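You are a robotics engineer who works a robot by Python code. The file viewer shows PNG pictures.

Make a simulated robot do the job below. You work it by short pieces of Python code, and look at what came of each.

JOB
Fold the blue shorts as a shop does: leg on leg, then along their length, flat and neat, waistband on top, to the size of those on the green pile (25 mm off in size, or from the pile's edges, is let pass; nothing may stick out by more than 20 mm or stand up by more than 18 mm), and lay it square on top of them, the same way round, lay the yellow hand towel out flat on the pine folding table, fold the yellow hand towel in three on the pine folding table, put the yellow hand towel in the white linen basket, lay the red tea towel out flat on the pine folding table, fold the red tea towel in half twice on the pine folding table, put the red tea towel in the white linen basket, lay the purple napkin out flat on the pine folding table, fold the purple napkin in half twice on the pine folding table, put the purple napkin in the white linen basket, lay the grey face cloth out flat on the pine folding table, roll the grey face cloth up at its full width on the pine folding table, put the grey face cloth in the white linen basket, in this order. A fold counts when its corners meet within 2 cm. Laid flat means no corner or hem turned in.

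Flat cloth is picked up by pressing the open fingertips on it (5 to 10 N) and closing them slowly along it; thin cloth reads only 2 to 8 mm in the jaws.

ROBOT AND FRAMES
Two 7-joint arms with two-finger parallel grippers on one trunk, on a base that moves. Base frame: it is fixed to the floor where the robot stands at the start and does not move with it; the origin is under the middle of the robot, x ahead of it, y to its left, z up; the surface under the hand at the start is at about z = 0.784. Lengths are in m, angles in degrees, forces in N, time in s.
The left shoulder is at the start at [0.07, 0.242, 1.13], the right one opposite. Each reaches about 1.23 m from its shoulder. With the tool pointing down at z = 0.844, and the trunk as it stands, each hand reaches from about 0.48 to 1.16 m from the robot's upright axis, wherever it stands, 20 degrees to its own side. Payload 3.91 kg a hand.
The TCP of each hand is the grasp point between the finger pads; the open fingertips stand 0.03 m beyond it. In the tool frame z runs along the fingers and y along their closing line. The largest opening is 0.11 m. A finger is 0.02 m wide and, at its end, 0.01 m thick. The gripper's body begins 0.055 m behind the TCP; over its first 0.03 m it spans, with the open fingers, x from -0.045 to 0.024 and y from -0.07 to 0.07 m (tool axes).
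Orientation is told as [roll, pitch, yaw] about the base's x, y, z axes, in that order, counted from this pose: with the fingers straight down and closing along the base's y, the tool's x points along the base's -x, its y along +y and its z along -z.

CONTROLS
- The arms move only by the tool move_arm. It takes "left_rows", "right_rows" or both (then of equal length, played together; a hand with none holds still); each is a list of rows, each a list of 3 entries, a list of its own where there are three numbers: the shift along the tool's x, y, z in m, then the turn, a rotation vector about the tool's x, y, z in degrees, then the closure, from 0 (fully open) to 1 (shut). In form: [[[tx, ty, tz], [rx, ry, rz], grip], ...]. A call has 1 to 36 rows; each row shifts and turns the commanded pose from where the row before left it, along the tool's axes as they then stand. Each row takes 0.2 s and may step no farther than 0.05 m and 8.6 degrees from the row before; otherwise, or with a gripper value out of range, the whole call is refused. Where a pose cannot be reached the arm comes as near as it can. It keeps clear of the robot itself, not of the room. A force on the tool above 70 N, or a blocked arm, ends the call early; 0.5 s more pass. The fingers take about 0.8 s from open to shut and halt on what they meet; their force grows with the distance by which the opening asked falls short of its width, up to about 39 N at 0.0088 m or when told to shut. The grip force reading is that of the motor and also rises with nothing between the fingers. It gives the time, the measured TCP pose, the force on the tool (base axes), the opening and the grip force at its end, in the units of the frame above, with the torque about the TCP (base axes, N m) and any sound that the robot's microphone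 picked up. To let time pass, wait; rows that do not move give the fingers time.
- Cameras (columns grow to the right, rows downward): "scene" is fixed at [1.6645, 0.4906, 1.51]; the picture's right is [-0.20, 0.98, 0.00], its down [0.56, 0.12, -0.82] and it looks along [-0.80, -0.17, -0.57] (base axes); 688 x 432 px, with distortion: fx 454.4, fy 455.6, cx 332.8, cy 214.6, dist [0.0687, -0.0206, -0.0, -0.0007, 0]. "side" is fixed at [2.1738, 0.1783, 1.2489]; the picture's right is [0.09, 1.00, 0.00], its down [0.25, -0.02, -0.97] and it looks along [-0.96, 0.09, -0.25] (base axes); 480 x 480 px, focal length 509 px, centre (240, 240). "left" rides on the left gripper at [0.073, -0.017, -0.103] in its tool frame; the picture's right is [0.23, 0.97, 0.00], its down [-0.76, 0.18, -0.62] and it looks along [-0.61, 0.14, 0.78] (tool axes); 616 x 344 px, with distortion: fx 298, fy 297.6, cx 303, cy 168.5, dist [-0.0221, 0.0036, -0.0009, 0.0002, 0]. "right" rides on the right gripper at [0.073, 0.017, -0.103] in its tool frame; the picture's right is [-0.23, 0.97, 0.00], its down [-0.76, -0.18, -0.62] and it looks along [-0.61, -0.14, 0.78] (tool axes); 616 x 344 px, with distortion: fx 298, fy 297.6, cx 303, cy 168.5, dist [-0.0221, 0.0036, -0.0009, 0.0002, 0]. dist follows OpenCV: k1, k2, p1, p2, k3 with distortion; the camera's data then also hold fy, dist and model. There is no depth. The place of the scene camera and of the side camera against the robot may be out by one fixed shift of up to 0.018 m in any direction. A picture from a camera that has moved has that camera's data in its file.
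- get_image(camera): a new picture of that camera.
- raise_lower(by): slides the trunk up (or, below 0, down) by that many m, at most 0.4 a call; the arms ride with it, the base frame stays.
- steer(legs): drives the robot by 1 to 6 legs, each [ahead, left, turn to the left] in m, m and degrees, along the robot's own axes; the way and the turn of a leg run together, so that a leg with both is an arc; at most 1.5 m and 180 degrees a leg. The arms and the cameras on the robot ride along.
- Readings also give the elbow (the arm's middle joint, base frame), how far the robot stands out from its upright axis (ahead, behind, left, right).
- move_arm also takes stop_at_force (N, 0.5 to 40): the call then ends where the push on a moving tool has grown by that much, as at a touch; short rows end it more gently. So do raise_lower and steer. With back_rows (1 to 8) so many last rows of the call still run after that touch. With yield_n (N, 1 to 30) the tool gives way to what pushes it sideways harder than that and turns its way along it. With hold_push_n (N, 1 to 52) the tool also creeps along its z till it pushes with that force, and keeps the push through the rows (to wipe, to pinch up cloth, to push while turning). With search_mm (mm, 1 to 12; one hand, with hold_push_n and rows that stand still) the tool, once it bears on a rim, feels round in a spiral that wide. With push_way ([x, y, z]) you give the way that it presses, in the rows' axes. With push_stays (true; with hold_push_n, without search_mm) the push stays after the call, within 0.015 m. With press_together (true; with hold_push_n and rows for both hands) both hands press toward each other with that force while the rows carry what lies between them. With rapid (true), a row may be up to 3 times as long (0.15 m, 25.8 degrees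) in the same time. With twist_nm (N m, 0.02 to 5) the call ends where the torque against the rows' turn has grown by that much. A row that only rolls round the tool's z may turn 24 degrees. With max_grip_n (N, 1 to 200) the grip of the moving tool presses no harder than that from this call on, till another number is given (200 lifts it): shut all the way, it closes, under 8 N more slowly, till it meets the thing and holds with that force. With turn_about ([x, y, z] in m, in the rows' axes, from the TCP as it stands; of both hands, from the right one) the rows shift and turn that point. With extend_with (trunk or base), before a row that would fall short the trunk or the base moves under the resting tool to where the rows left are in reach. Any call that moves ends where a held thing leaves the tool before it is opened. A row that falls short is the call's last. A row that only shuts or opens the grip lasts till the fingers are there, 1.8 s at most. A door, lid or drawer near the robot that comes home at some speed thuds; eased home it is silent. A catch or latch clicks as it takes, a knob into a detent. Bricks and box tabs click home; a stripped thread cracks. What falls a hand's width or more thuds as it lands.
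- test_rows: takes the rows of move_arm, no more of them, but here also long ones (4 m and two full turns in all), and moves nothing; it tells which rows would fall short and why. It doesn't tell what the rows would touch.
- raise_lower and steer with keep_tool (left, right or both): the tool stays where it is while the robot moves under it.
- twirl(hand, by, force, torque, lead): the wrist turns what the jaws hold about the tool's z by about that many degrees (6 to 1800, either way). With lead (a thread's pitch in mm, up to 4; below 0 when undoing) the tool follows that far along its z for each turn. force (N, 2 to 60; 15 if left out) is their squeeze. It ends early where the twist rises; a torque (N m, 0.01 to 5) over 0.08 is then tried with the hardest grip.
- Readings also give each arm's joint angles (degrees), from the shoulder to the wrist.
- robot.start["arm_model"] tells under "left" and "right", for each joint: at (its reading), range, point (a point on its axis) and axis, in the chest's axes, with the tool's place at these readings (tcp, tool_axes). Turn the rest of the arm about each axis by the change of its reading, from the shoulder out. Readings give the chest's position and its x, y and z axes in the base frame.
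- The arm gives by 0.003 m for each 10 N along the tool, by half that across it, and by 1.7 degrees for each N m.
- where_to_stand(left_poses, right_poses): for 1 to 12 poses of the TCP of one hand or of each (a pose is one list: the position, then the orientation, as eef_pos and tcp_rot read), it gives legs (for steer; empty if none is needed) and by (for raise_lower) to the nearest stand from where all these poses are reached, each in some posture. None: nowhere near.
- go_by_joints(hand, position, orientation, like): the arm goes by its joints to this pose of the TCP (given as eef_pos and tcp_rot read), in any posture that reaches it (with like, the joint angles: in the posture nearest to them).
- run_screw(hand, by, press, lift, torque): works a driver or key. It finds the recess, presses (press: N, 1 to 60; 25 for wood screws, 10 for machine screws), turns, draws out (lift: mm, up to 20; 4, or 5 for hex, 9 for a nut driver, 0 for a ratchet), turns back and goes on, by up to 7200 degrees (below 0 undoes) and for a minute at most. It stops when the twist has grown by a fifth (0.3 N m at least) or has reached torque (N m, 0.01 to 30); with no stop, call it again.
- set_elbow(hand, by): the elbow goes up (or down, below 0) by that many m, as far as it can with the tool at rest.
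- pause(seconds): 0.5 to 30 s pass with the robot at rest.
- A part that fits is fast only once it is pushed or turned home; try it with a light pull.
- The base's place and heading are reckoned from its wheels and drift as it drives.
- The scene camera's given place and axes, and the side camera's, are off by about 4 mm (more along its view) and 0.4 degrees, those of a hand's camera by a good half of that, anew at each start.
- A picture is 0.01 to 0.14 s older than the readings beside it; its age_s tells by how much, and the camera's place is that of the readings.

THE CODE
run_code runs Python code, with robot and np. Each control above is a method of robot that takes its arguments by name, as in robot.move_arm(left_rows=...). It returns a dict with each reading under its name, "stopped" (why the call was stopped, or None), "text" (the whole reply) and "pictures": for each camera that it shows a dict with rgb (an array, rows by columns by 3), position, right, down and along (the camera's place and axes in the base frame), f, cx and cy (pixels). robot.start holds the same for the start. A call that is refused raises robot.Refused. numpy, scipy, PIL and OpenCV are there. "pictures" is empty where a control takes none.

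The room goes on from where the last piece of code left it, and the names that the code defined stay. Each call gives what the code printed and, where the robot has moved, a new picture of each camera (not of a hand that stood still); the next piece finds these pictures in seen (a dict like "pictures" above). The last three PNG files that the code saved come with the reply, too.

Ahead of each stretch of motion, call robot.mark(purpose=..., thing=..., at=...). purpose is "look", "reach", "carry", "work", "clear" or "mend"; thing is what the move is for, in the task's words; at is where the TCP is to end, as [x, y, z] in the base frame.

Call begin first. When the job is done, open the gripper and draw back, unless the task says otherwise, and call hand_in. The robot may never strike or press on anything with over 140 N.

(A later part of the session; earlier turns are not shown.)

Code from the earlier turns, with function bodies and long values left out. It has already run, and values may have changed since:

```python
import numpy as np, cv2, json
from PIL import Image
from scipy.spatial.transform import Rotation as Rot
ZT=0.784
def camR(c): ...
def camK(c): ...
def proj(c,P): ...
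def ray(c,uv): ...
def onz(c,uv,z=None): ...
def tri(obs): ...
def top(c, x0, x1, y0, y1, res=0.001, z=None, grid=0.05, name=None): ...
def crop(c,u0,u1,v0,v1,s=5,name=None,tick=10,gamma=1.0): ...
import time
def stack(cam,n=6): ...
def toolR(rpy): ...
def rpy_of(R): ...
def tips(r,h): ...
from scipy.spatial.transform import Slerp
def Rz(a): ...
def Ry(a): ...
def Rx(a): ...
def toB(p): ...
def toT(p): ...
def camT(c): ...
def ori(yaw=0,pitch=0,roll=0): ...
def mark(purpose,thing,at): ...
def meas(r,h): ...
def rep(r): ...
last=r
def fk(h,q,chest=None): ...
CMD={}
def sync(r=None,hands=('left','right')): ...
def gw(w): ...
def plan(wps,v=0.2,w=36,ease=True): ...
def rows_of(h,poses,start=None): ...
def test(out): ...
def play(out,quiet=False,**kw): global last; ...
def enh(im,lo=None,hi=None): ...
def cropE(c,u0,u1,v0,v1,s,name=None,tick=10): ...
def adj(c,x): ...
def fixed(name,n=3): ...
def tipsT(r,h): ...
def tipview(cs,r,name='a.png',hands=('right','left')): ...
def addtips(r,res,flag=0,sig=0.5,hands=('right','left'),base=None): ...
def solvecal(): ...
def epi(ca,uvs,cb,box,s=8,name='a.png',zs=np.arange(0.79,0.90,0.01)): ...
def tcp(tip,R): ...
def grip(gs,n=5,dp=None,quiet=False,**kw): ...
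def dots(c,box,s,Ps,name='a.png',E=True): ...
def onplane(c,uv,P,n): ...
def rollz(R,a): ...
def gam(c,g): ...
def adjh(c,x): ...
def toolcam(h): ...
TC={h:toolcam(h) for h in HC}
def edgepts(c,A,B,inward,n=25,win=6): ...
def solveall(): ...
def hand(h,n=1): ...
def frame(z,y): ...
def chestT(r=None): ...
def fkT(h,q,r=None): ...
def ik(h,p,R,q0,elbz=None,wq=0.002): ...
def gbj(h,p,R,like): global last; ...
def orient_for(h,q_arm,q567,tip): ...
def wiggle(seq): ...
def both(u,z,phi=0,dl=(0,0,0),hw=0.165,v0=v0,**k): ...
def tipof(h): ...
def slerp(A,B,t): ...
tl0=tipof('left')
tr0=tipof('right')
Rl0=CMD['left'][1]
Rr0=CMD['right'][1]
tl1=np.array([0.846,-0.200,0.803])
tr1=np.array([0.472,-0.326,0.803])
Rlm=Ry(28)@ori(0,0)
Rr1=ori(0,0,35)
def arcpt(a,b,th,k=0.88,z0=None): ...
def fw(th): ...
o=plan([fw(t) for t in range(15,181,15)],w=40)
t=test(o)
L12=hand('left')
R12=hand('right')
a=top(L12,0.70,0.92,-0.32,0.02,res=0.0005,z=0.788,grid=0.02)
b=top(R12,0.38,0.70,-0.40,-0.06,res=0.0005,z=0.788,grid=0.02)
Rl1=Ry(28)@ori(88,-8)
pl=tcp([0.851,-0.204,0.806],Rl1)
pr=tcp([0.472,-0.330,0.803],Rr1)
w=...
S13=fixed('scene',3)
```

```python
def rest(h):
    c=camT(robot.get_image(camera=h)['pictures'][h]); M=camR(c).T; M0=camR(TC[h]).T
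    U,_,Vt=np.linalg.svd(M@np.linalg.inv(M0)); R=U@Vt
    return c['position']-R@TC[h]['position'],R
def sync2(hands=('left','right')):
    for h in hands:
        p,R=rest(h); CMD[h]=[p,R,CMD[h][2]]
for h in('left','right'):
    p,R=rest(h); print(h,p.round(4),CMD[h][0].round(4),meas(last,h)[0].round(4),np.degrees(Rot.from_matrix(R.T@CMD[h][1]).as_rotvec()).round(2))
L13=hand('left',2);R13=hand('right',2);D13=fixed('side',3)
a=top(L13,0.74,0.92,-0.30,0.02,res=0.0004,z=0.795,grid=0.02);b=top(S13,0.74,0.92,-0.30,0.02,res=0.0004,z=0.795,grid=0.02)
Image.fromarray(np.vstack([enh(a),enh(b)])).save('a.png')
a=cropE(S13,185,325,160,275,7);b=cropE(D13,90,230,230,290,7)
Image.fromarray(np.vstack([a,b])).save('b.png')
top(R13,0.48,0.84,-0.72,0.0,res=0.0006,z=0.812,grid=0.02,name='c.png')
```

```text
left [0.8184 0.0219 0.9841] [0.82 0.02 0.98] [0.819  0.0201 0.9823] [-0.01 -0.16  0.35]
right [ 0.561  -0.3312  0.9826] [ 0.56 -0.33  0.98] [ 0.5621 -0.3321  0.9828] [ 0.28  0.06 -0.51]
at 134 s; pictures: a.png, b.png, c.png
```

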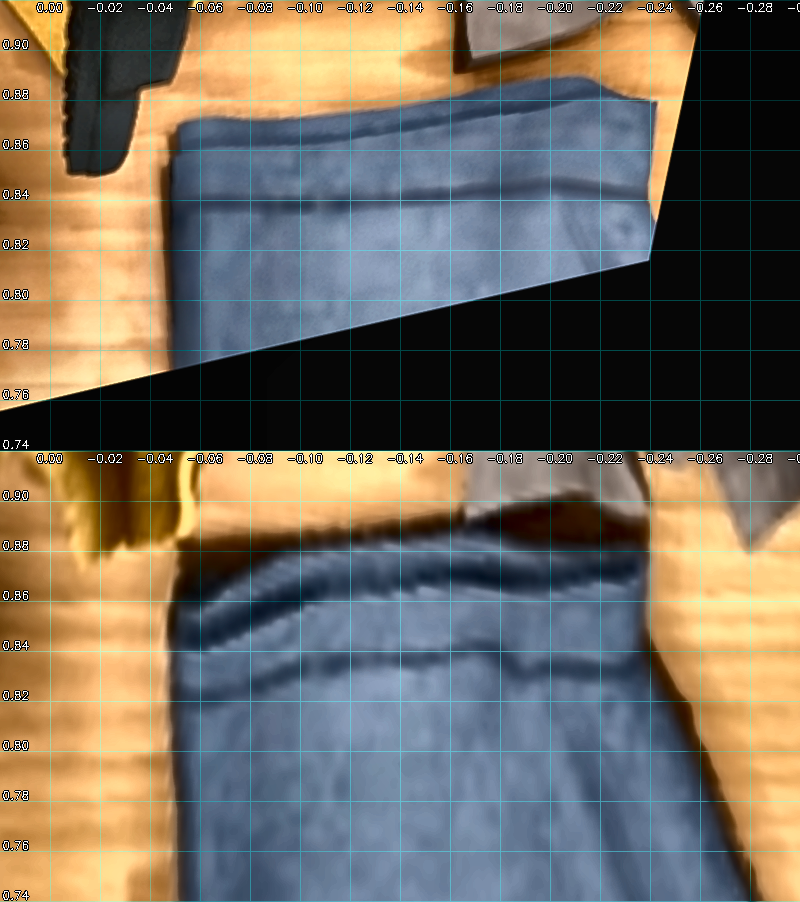

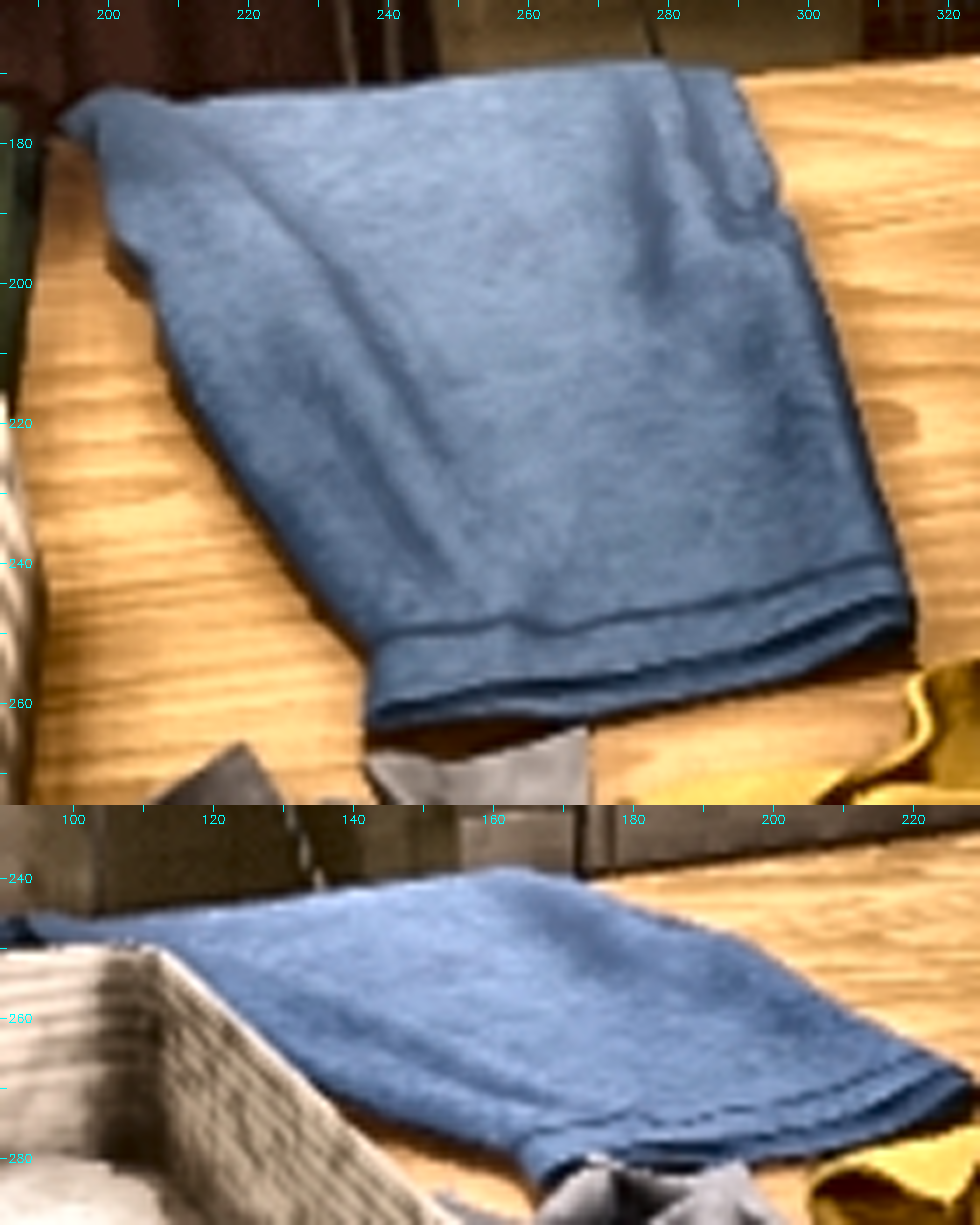

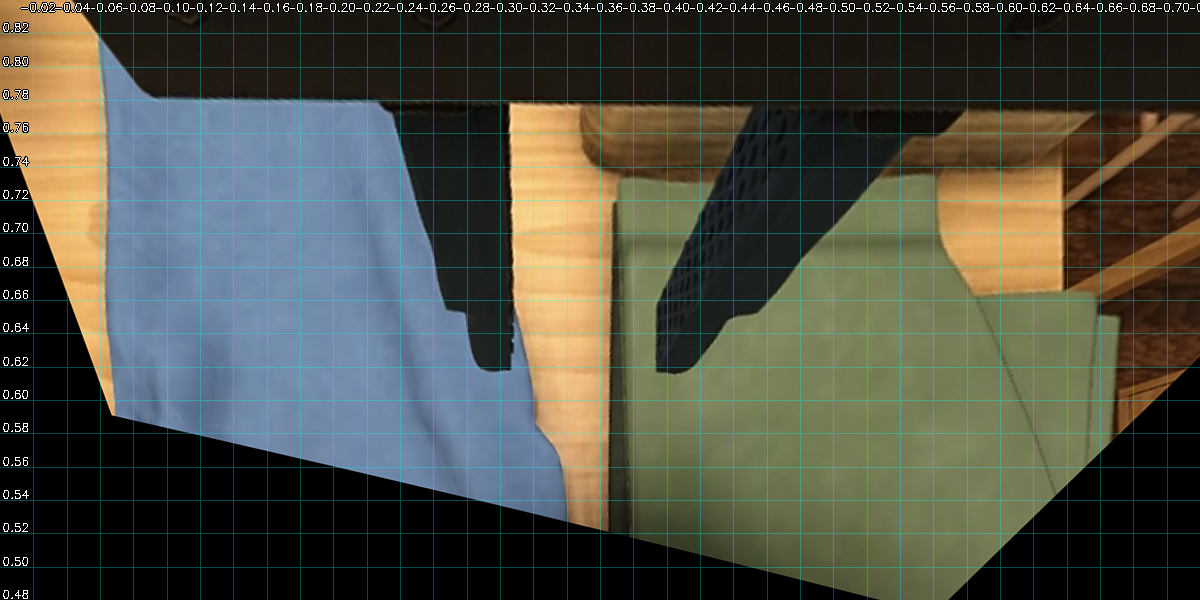

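```python
sync2()
RLp=ori(0,0,-7);RRp=ori(0,0,7)
tl=np.array([0.848,-0.060,0.797]);tr=np.array([0.858,-0.224,0.797])
mark('reach','blue shorts',tcp(tl,RLp))
w=[{'left':(tcp(tl+[0,0.006,0.06],RLp),RLp,gw(0.048)),'right':(tcp(tr+[0,-0.008,0.06],RRp),RRp,gw(0.052))},{'left':(tcp(tl,RLp),RLp,None),'right':(tcp(tr,RRp),RRp,None),'v':0.1}]
o=plan(w); t=test(o); print(t)
if t.startswith('every'):
    r=play(o)
```

```text
every row is in reach
t 138.6 stopped: None
L [ 0.8477 -0.0593  0.8257] ypr [-0.4 -0.1 -7. ] F [0.4 1.2 0.3] w 0.0478 g 0.0 q [90, 25, -102, 83, 95, -72, 57] elb [0.56 0.36 1.11]
R [ 0.8585 -0.227   0.8262] ypr [-0.   0.   6.9] F [0.  0.9 0.7] w 0.051 g 0.1 q [94, 34, -108, 85, -80, 69, -132] elb [ 0.52 -0.59  1.14]
chest [-0.019 -0.08   1.124]
  > left joints allow a turn about the tool's z of: [220.0, -110.0]
  > right joints allow a turn about the tool's z of: [310.0, -40.0]
  ! off left [-0.0003 -0.0029 -0.0011] 0.4
at 139 s; pictures: scene, right, left, side
```

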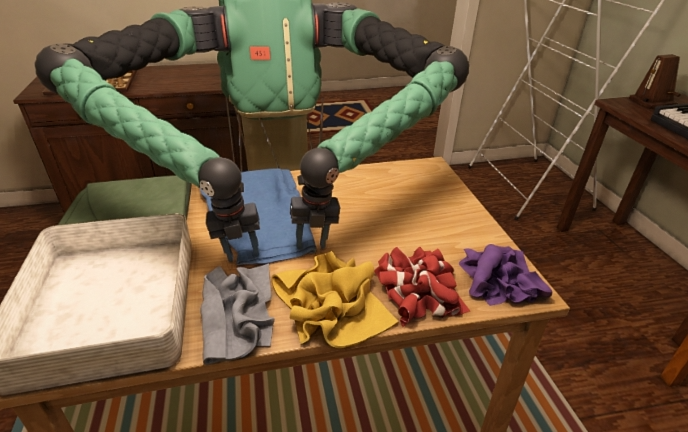

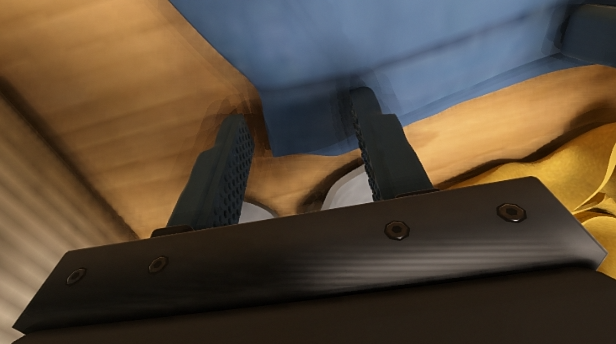

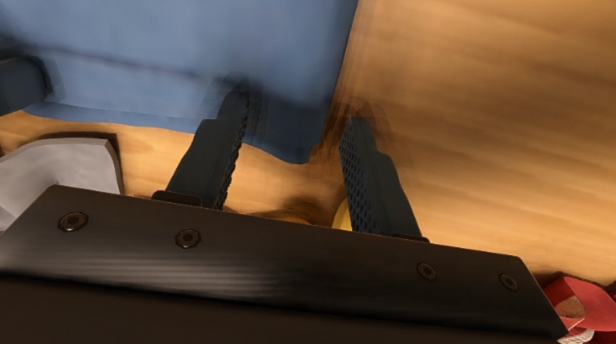

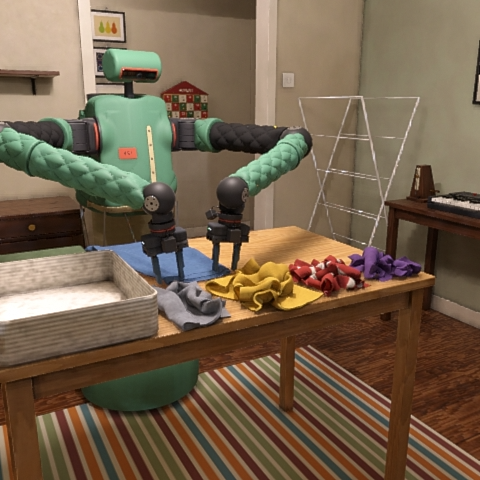

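```python
def pinch(spec,n=8,pre=4,push=7,quiet=False):
    """spec: hand -> (tip shift, end orientation or None)"""
    out={}
    for h,(d,R1) in spec.items():
        p,R,g0=CMD[h]; t0=tipof(h); R1=R if R1 is None else R1; L=[(p,R,g0)]*pre
        for i in range(n):
            s=(i+1)/n; Ri=slerp(R,R1,s); L.append((tcp(t0+np.array(d)*s,Ri),Ri,g0+(1-g0)*s if i<n-1 else 1.0))
        out[h]=L+[L[-1]]*2
    global last
    r=robot.move_arm(**{h+'_rows':rows_of(h,out[h]) for h in out},hold_push_n=push); last=r
    for h in out: CMD[h][2]=1.0
    sync(r,list(out))
    if not quiet: rep(r)
    for h in out: print(h,'tip',tipof(h).round(4))
    return r
r=pinch({'left':([0,-0.016,0],ori(0,0,-15)),'right':([0,0.016,0],ori(0,0,15))})
a=cropE(gam(hand('left'),.7),180,420,30,220,3);b=cropE(gam(hand('right'),.7),180,420,30,220,3); Image.fromarray(np.hstack([b,a])).save('a.png')
cropE(fixed('scene'),215,335,215,275,9,'b.png')
```

```text
t 141.8 stopped: None
L [ 0.8491 -0.0716  0.8177] ypr [ -0.3   0.2 -15. ] F [-1.3  1.9  7.7] w 0.0058 g 30.3 q [86, 26, -98, 83, 97, -68, 54] elb [0.56 0.37 1.08]
R [ 0.8571 -0.2154  0.8193] ypr [ 0.2  0.1 15.3] F [-1.5 -1.9  7. ] w 0.0058 g 28.4 q [91, 35, -105, 85, -77, 65, -135] elb [ 0.52 -0.6   1.12]
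chest [-0.023 -0.078  1.124]
  > left joints allow a turn about the tool's z of: [220.0, -120.0]
  > right joints allow a turn about the tool's z of: [320.0, -30.0]
left tip [ 0.849  -0.0793  0.7887]
right tip [ 0.857  -0.2075  0.7904]
at 142 s; pictures: scene, right, left, side, a.png, b.png
```

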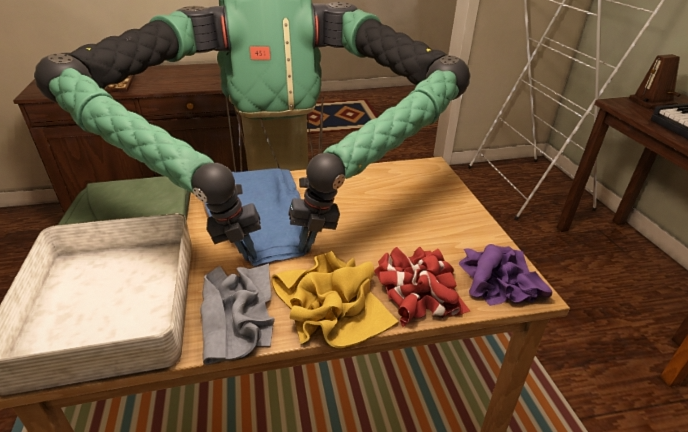

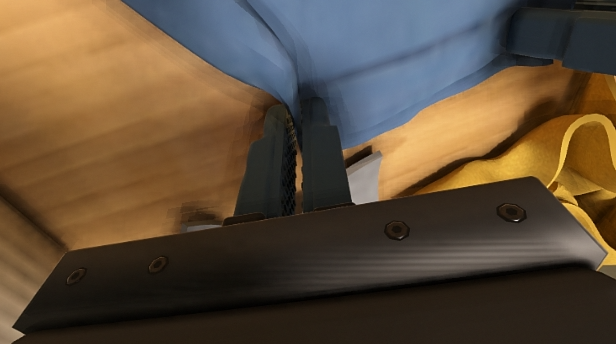

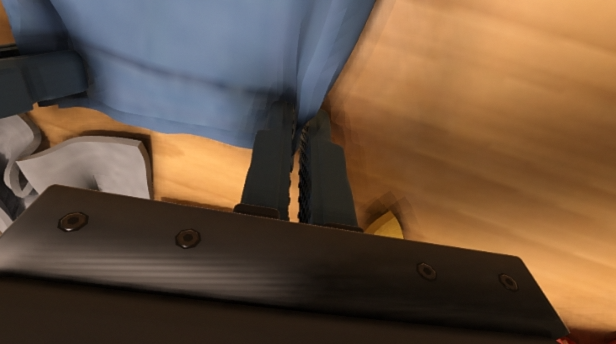

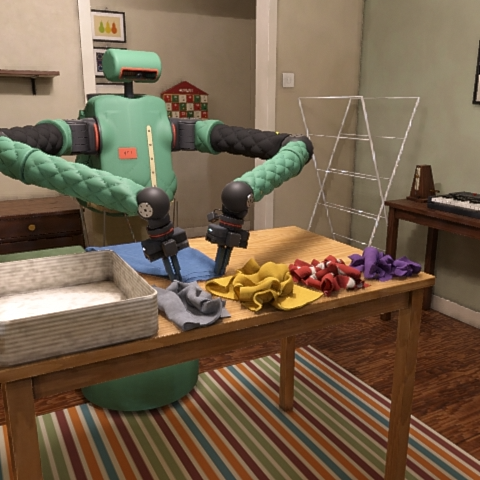

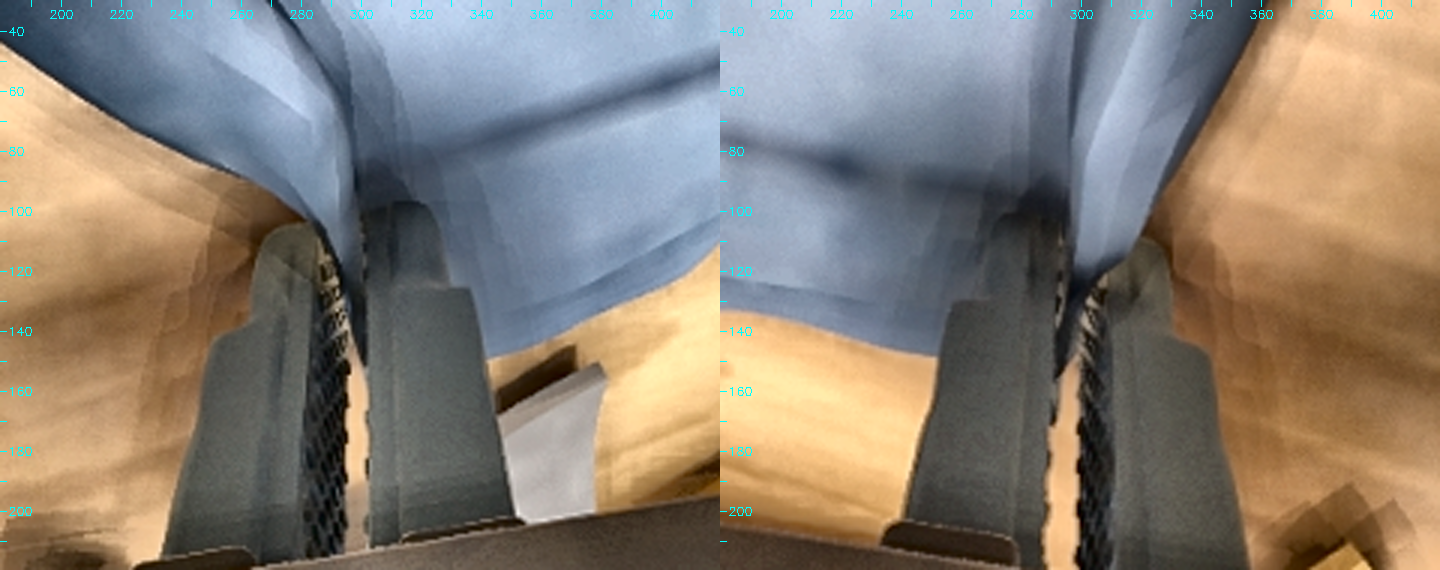

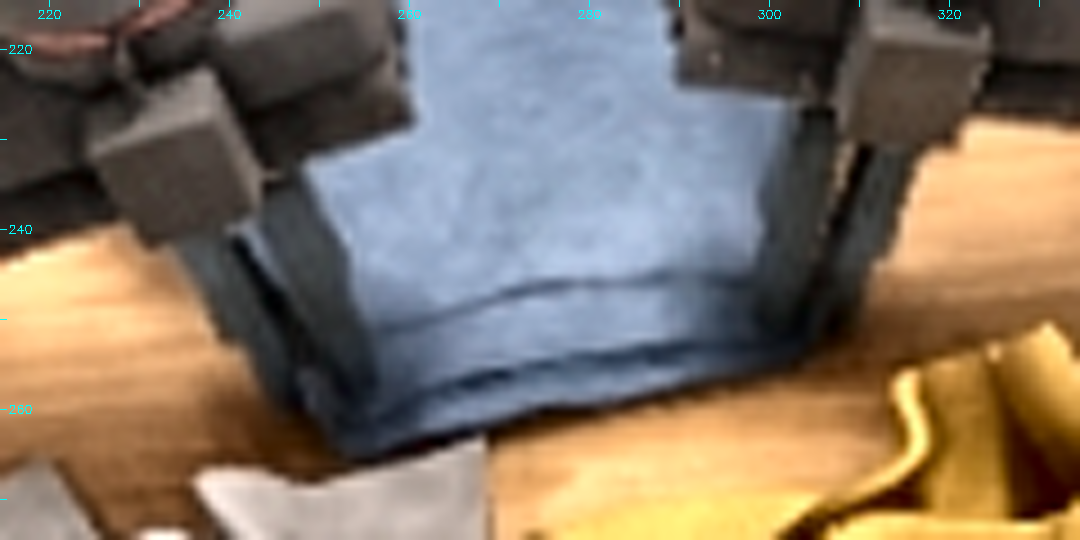

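```python
tl0=tipof('left');tr0=tipof('right')
def W2(tl,Rl,tr,Rr,gl=None,gr=None,**k): return dict(left=(tcp(tl,Rl),Rl,gl),right=(tcp(tr,Rr),Rr,gr),**k)
mark('carry','blue shorts',[0.70,-0.53,1.31])
r=play(plan([W2([0.83,-0.077,0.93],ori(0,-12,-15),[0.836,-0.211,0.933],ori(0,-12,15))],v=0.15))
cropE(fixed('scene'),180,340,130,275,6,'a.png');cropE(fixed('side'),100,250,180,295,7,'b.png')
```

```text
t 143.5 stopped: None
L [ 0.823  -0.0695  0.9545] ypr [  0.  -12.2 -15.3] F [ 0.2 -3.1 -0.3] w 0.0054 g 29.0 q [95, 31, -97, 95, 90, -67, 63] elb [0.53 0.41 1.16]
R [ 0.8303 -0.2172  0.9591] ypr [  0.  -11.7  14.8] F [ 0.   1.4 -0.6] w 0.0058 g 27.0 q [100, 41, -103, 97, -84, 64, -127] elb [ 0.48 -0.65  1.19]
chest [-0.02  -0.078  1.128]
  > left joints allow a turn about the tool's z of: [230.0, -110.0]
  > right joints allow a turn about the tool's z of: [300.0, -40.0]
  ! off left [-0.0009 -0.0003 -0.0038] 0.4
  ! off right [ 0.0003  0.0016 -0.0022] 0.4
at 144 s; pictures: scene, right, left, side, a.png, b.png
```

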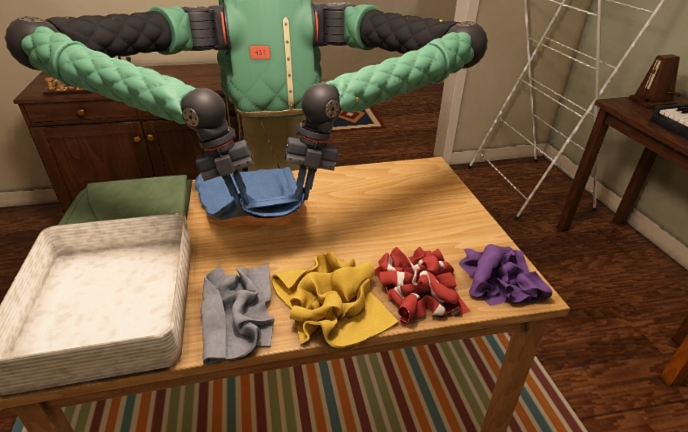

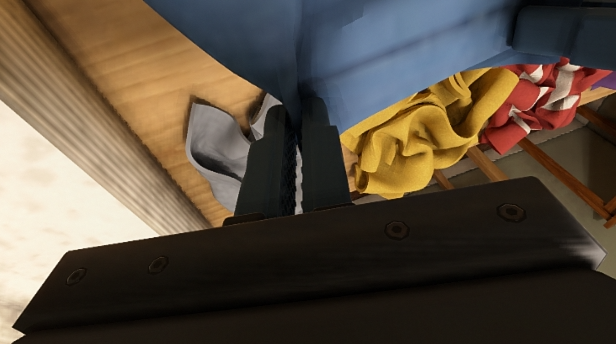

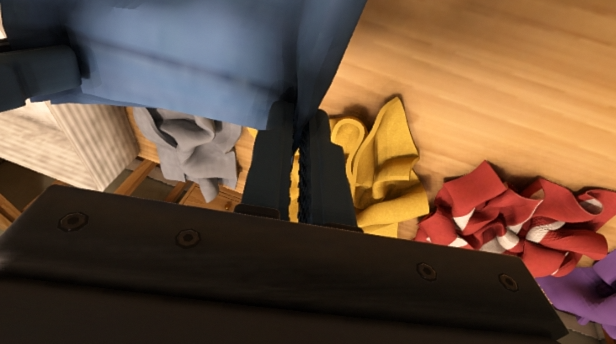

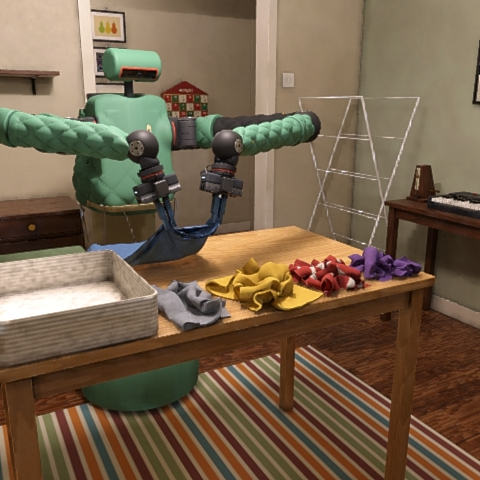

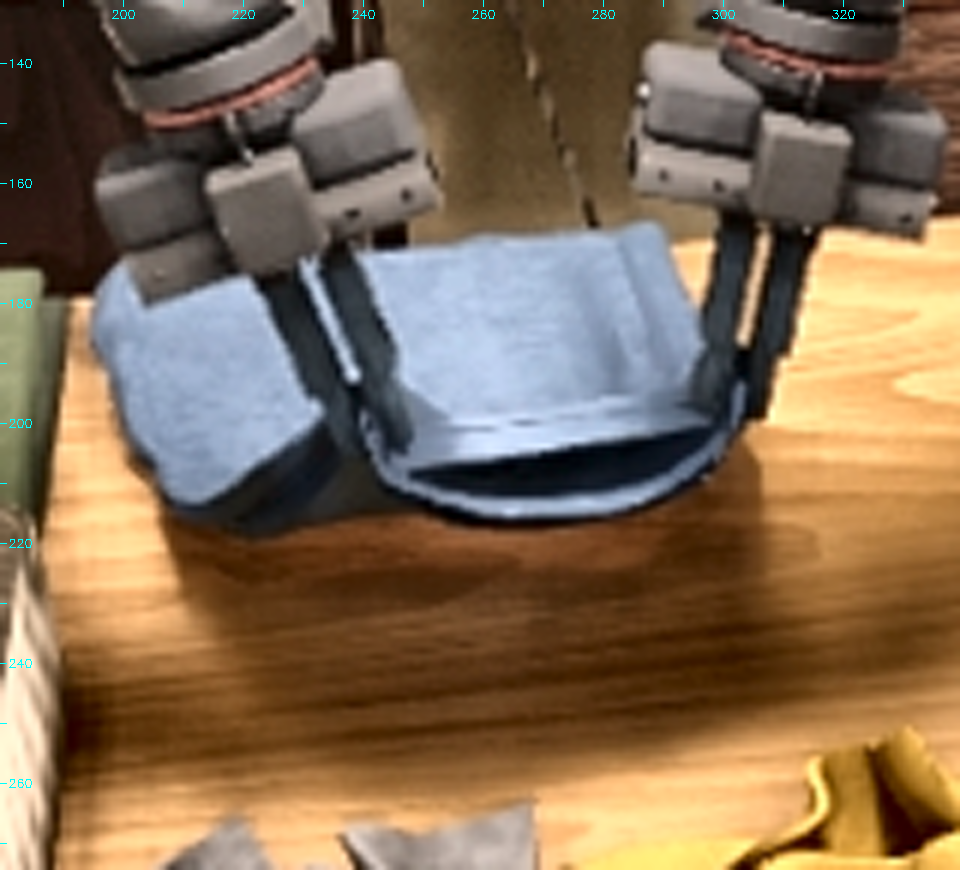

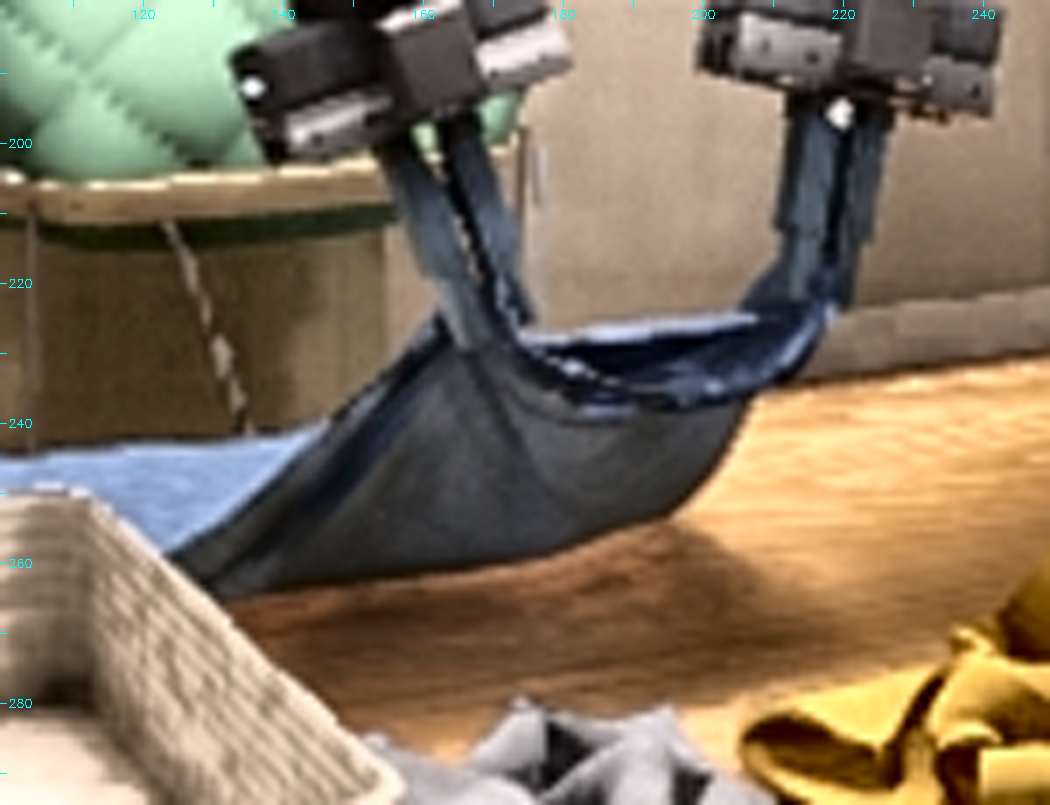

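```python
sync2()
def pair(u,vl,z,pitch,roll=15,sep=0.130,du=0.006,**k):
    return W2([u,vl,z],ori(0,pitch,-roll),[u+du,vl-sep,z],ori(0,pitch,roll),**k)
wUp=[pair(0.79,-0.082,1.08,-25),pair(0.70,-0.13,1.27,-40),pair(0.68,-0.26,1.335,-45),pair(0.68,-0.402,1.335,-45)]
wDn=[pair(0.66,-0.402,1.27,-45),pair(0.47,-0.405,1.10,-40),pair(0.60,-0.403,1.0,-25),pair(0.706,-0.402,0.83,-10)]
o=plan(wUp+wDn); t=test(o); print(t)
if t.startswith('every'):
    r=play(plan(wUp,v=0.17))
    time.sleep(2)
    a=cropE(fixed('scene'),0,240,0,230,4);b=cropE(fixed('side'),0,200,50,280,4); Image.fromarray(np.hstack([a,b])).save('a.png')
```

```text
every row is in reach
t 149.1 stopped: None
L [ 0.6608 -0.3953  1.3548] ypr [  0.1 -45.  -14.7] F [ 0.1 -1.3 -0.6] w 0.0053 g 28.3 q [123, 3, -86, 90, 79, -78, 87] elb [0.51 0.15 1.42]
R [ 0.664  -0.5383  1.3546] ypr [  0.2 -45.2  15. ] F [ 0.5 -0.3 -1.8] w 0.0058 g 27.7 q [125, 75, -89, 110, -83, 75, -148] elb [ 0.19 -0.83  1.23]
chest [-0.023 -0.084  1.129]
  > left joints allow a turn about the tool's z of: [260.0, -110.0]
  > right joints allow a turn about the tool's z of: [320.0, -20.0]
at 153 s; pictures: scene, right, left, side, a.png
```

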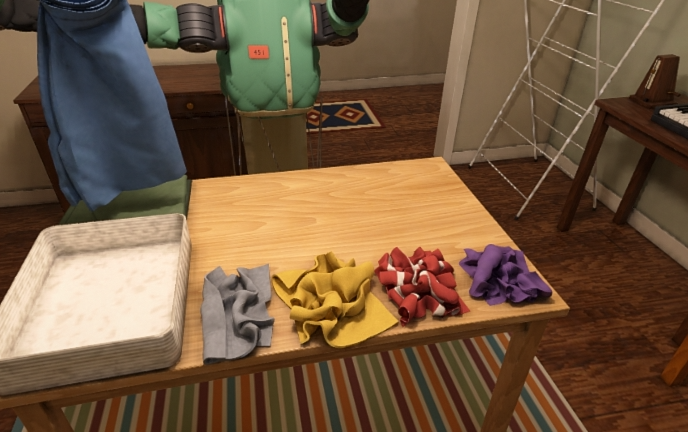

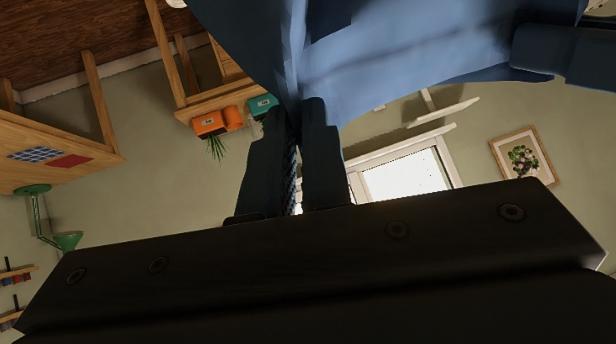

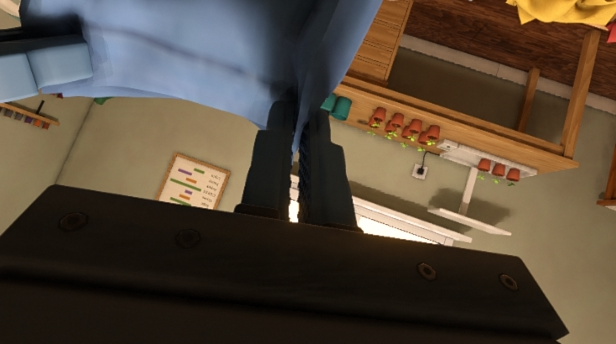

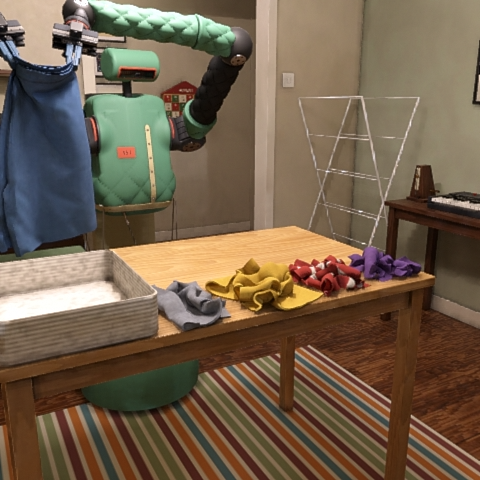

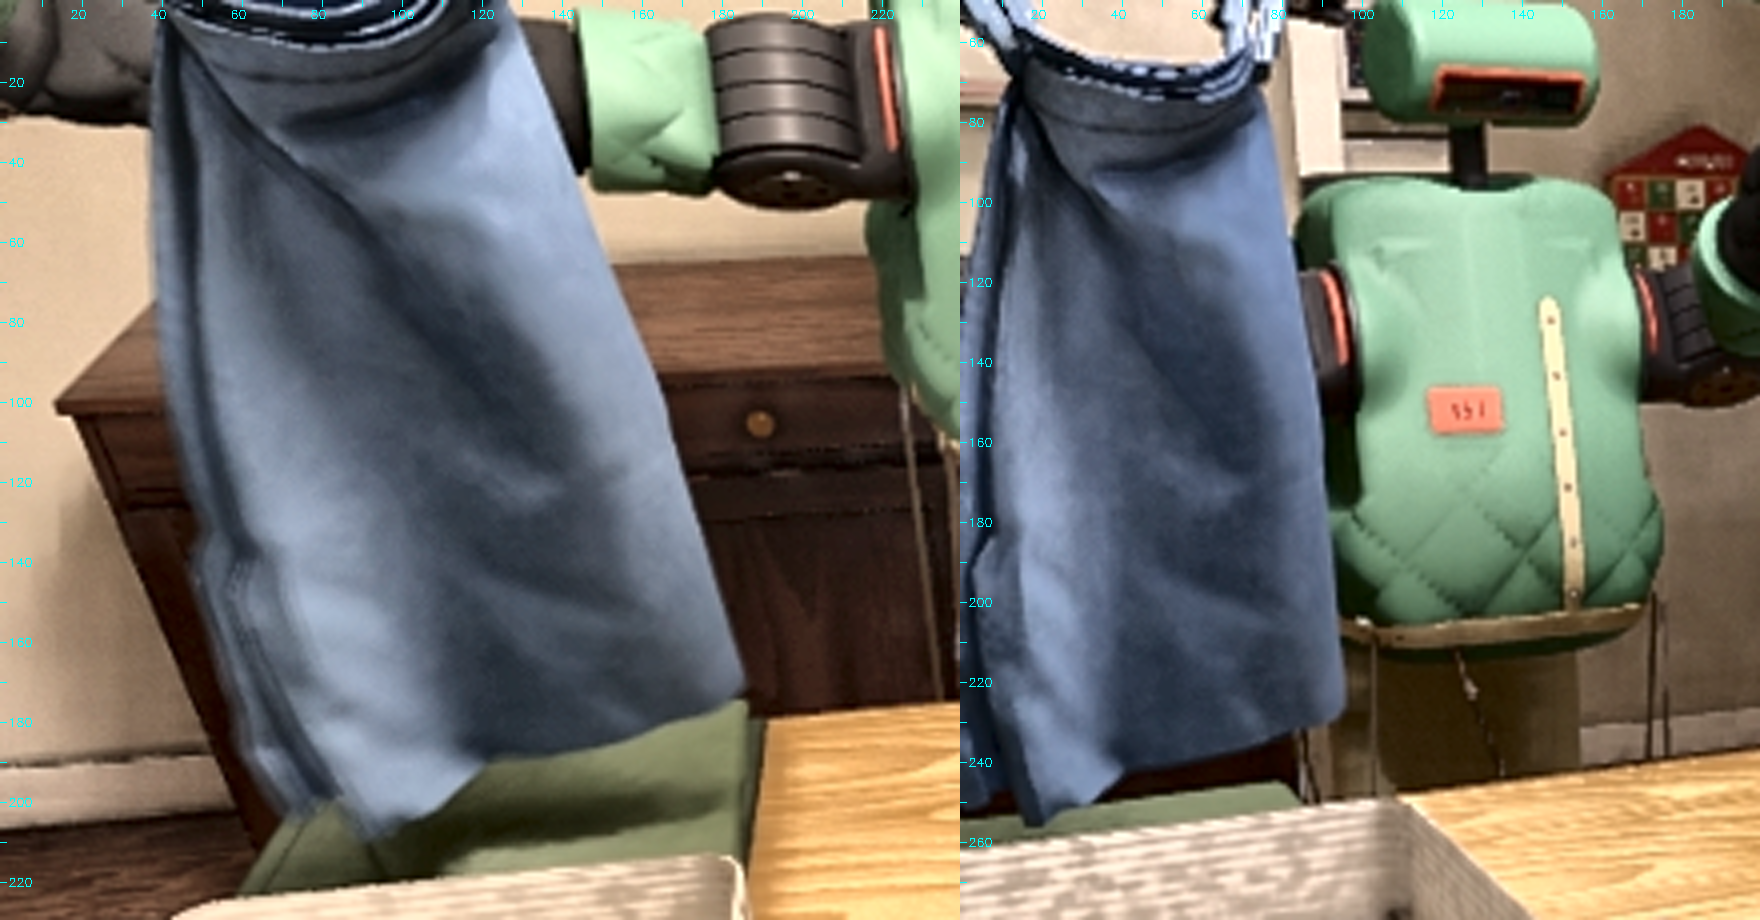

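```python
S14=fixed('scene',3);D14=fixed('side',3)
a=cropE(S14,50,200,150,230,8);b=cropE(D14,0,150,200,280,8); Image.fromarray(np.vstack([a,b])).save('a.png')
for a,b in [((186,173),(95,228)),((93,208),(18,255)),((77,203),(2,250)),((121,191),(41,241)),((166,101),(89,152))]:
    P,e=tri([(S14,a),(D14,b)]); print(a,P.round(3),e)
print('basket rim',tri([(S14,(183,214.5)),(D14,(111,249.5))]))
```

```text
(186, 173) [ 0.602 -0.358  0.894] [[-0.3, -0.3], [0.3, 0.3]]
(93, 208) [ 0.688 -0.575  0.864] [[-0.2, -0.2], [0.2, 0.2]]
(77, 203) [ 0.679 -0.609  0.879] [[-0.8, -0.7], [0.7, 0.7]]
(121, 191) [ 0.653 -0.512  0.885] [[-0.4, -0.3], [0.3, 0.3]]
(166, 101) [ 0.642 -0.363  1.112] [[-2.2, -2.2], [1.6, 1.9]]
basket rim (array([ 0.77021969, -0.35419359,  0.87274804]), [[0.3, 0.3], [-0.3, -0.2]])
at 153 s; pictures: a.png
```

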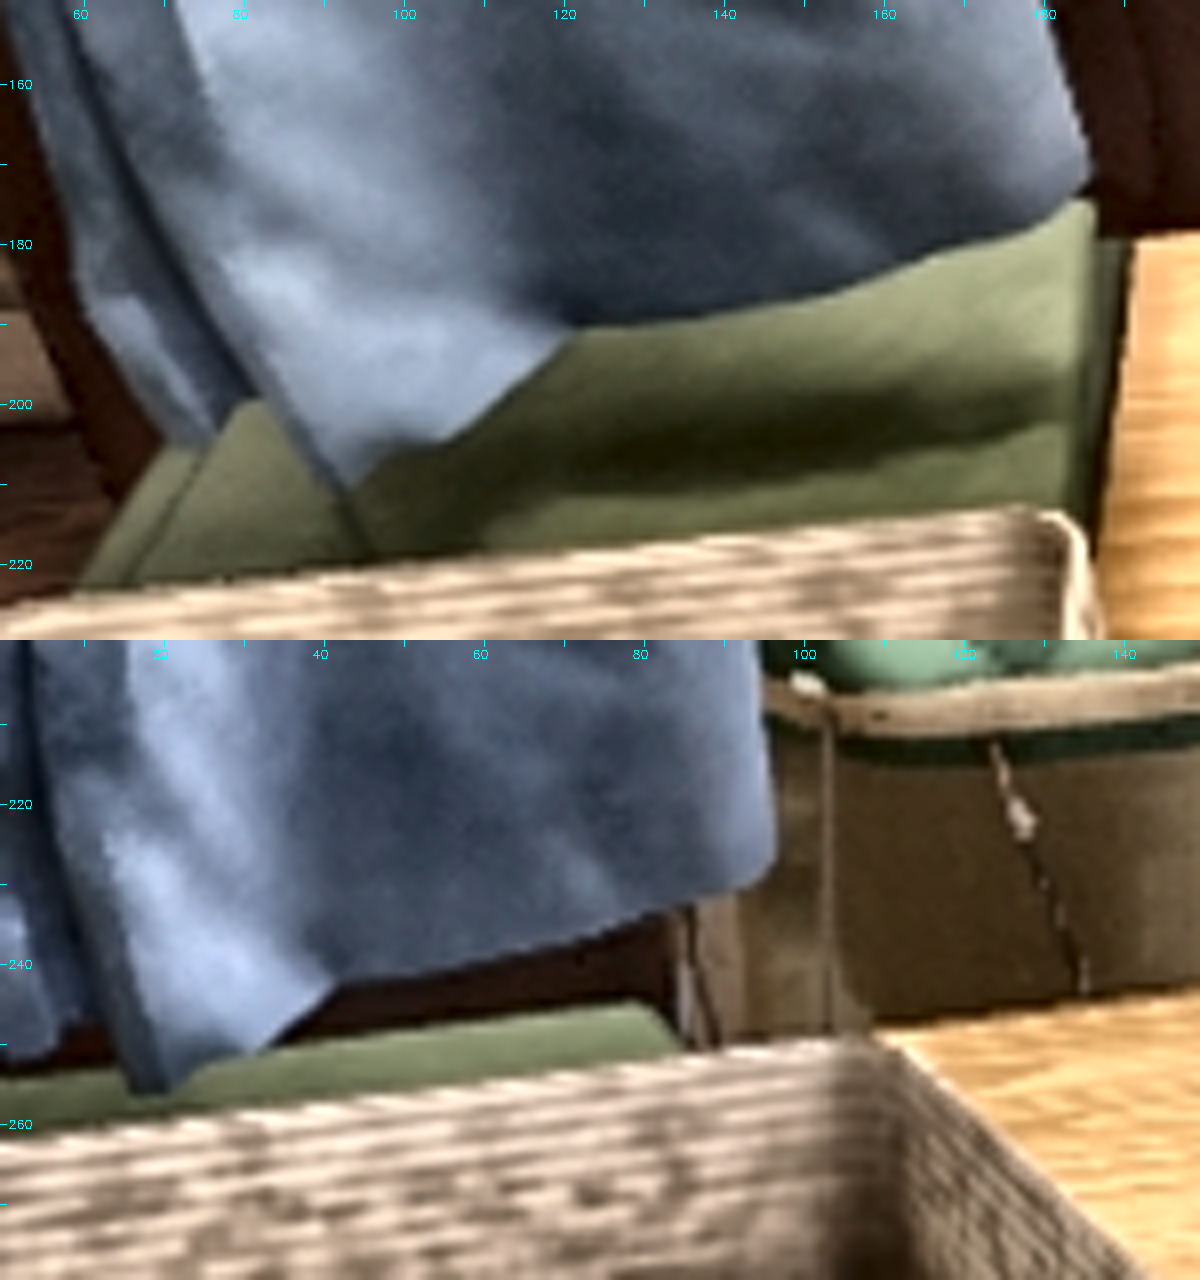

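```python
def pair2(u,vl,z,pitch,yaw=0,dz=0,roll=15,sep=0.130,du=0.006,**k):
    c=np.array([u,vl-sep/2,z]); Q=Rz(yaw)@Rx(-np.degrees(np.arcsin(dz/sep)))
    return W2(c+Q@[-du/2,sep/2,0],Q@ori(0,pitch,-roll),c+Q@[du/2,-sep/2,0],Q@ori(0,pitch,roll),**k)
mark('carry','blue shorts',[0.75,-0.57,1.32])
o=plan([pair2(0.762,-0.43,1.305,-45,yaw=-17,dz=0.010)],v=0.1); t=test(o); print(t)
if t.startswith('every'):
    r=play(o); time.sleep(2)
    S14=fixed('scene',3);D14=fixed('side',3)
    a=cropE(S14,20,200,150,240,8);b=cropE(D14,0,180,200,280,8); Image.fromarray(np.vstack([a,b])).save('a.png')
```

```text
every row is in reach
t 155.8 stopped: None
L [ 0.7633 -0.4168  1.3178] ypr [-12.8 -44.9 -20.6] F [ 0.6 -1.   0. ] w 0.0053 g 28.6 q [113, 4, -85, 81, 80, -63, 65] elb [0.55 0.16 1.34]
R [ 0.7264 -0.5557  1.3303] ypr [-12.3 -45.1   8.9] F [-0.1  0.7 -1.7] w 0.0057 g 26.9 q [124, 70, -94, 107, -98, 78, -134] elb [ 0.23 -0.82  1.25]
chest [-0.021 -0.082  1.128]
  > left joints allow a turn about the tool's z of: [230.0, -110.0]
  > right joints allow a turn about the tool's z of: [300.0, -30.0]
  ! off left [ 0.0021  0.0005 -0.002 ] 0.5
  ! off right [ 0.0019  0.0021 -0.0007] 0.5
at 158 s; pictures: scene, right, left, side, a.png
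```

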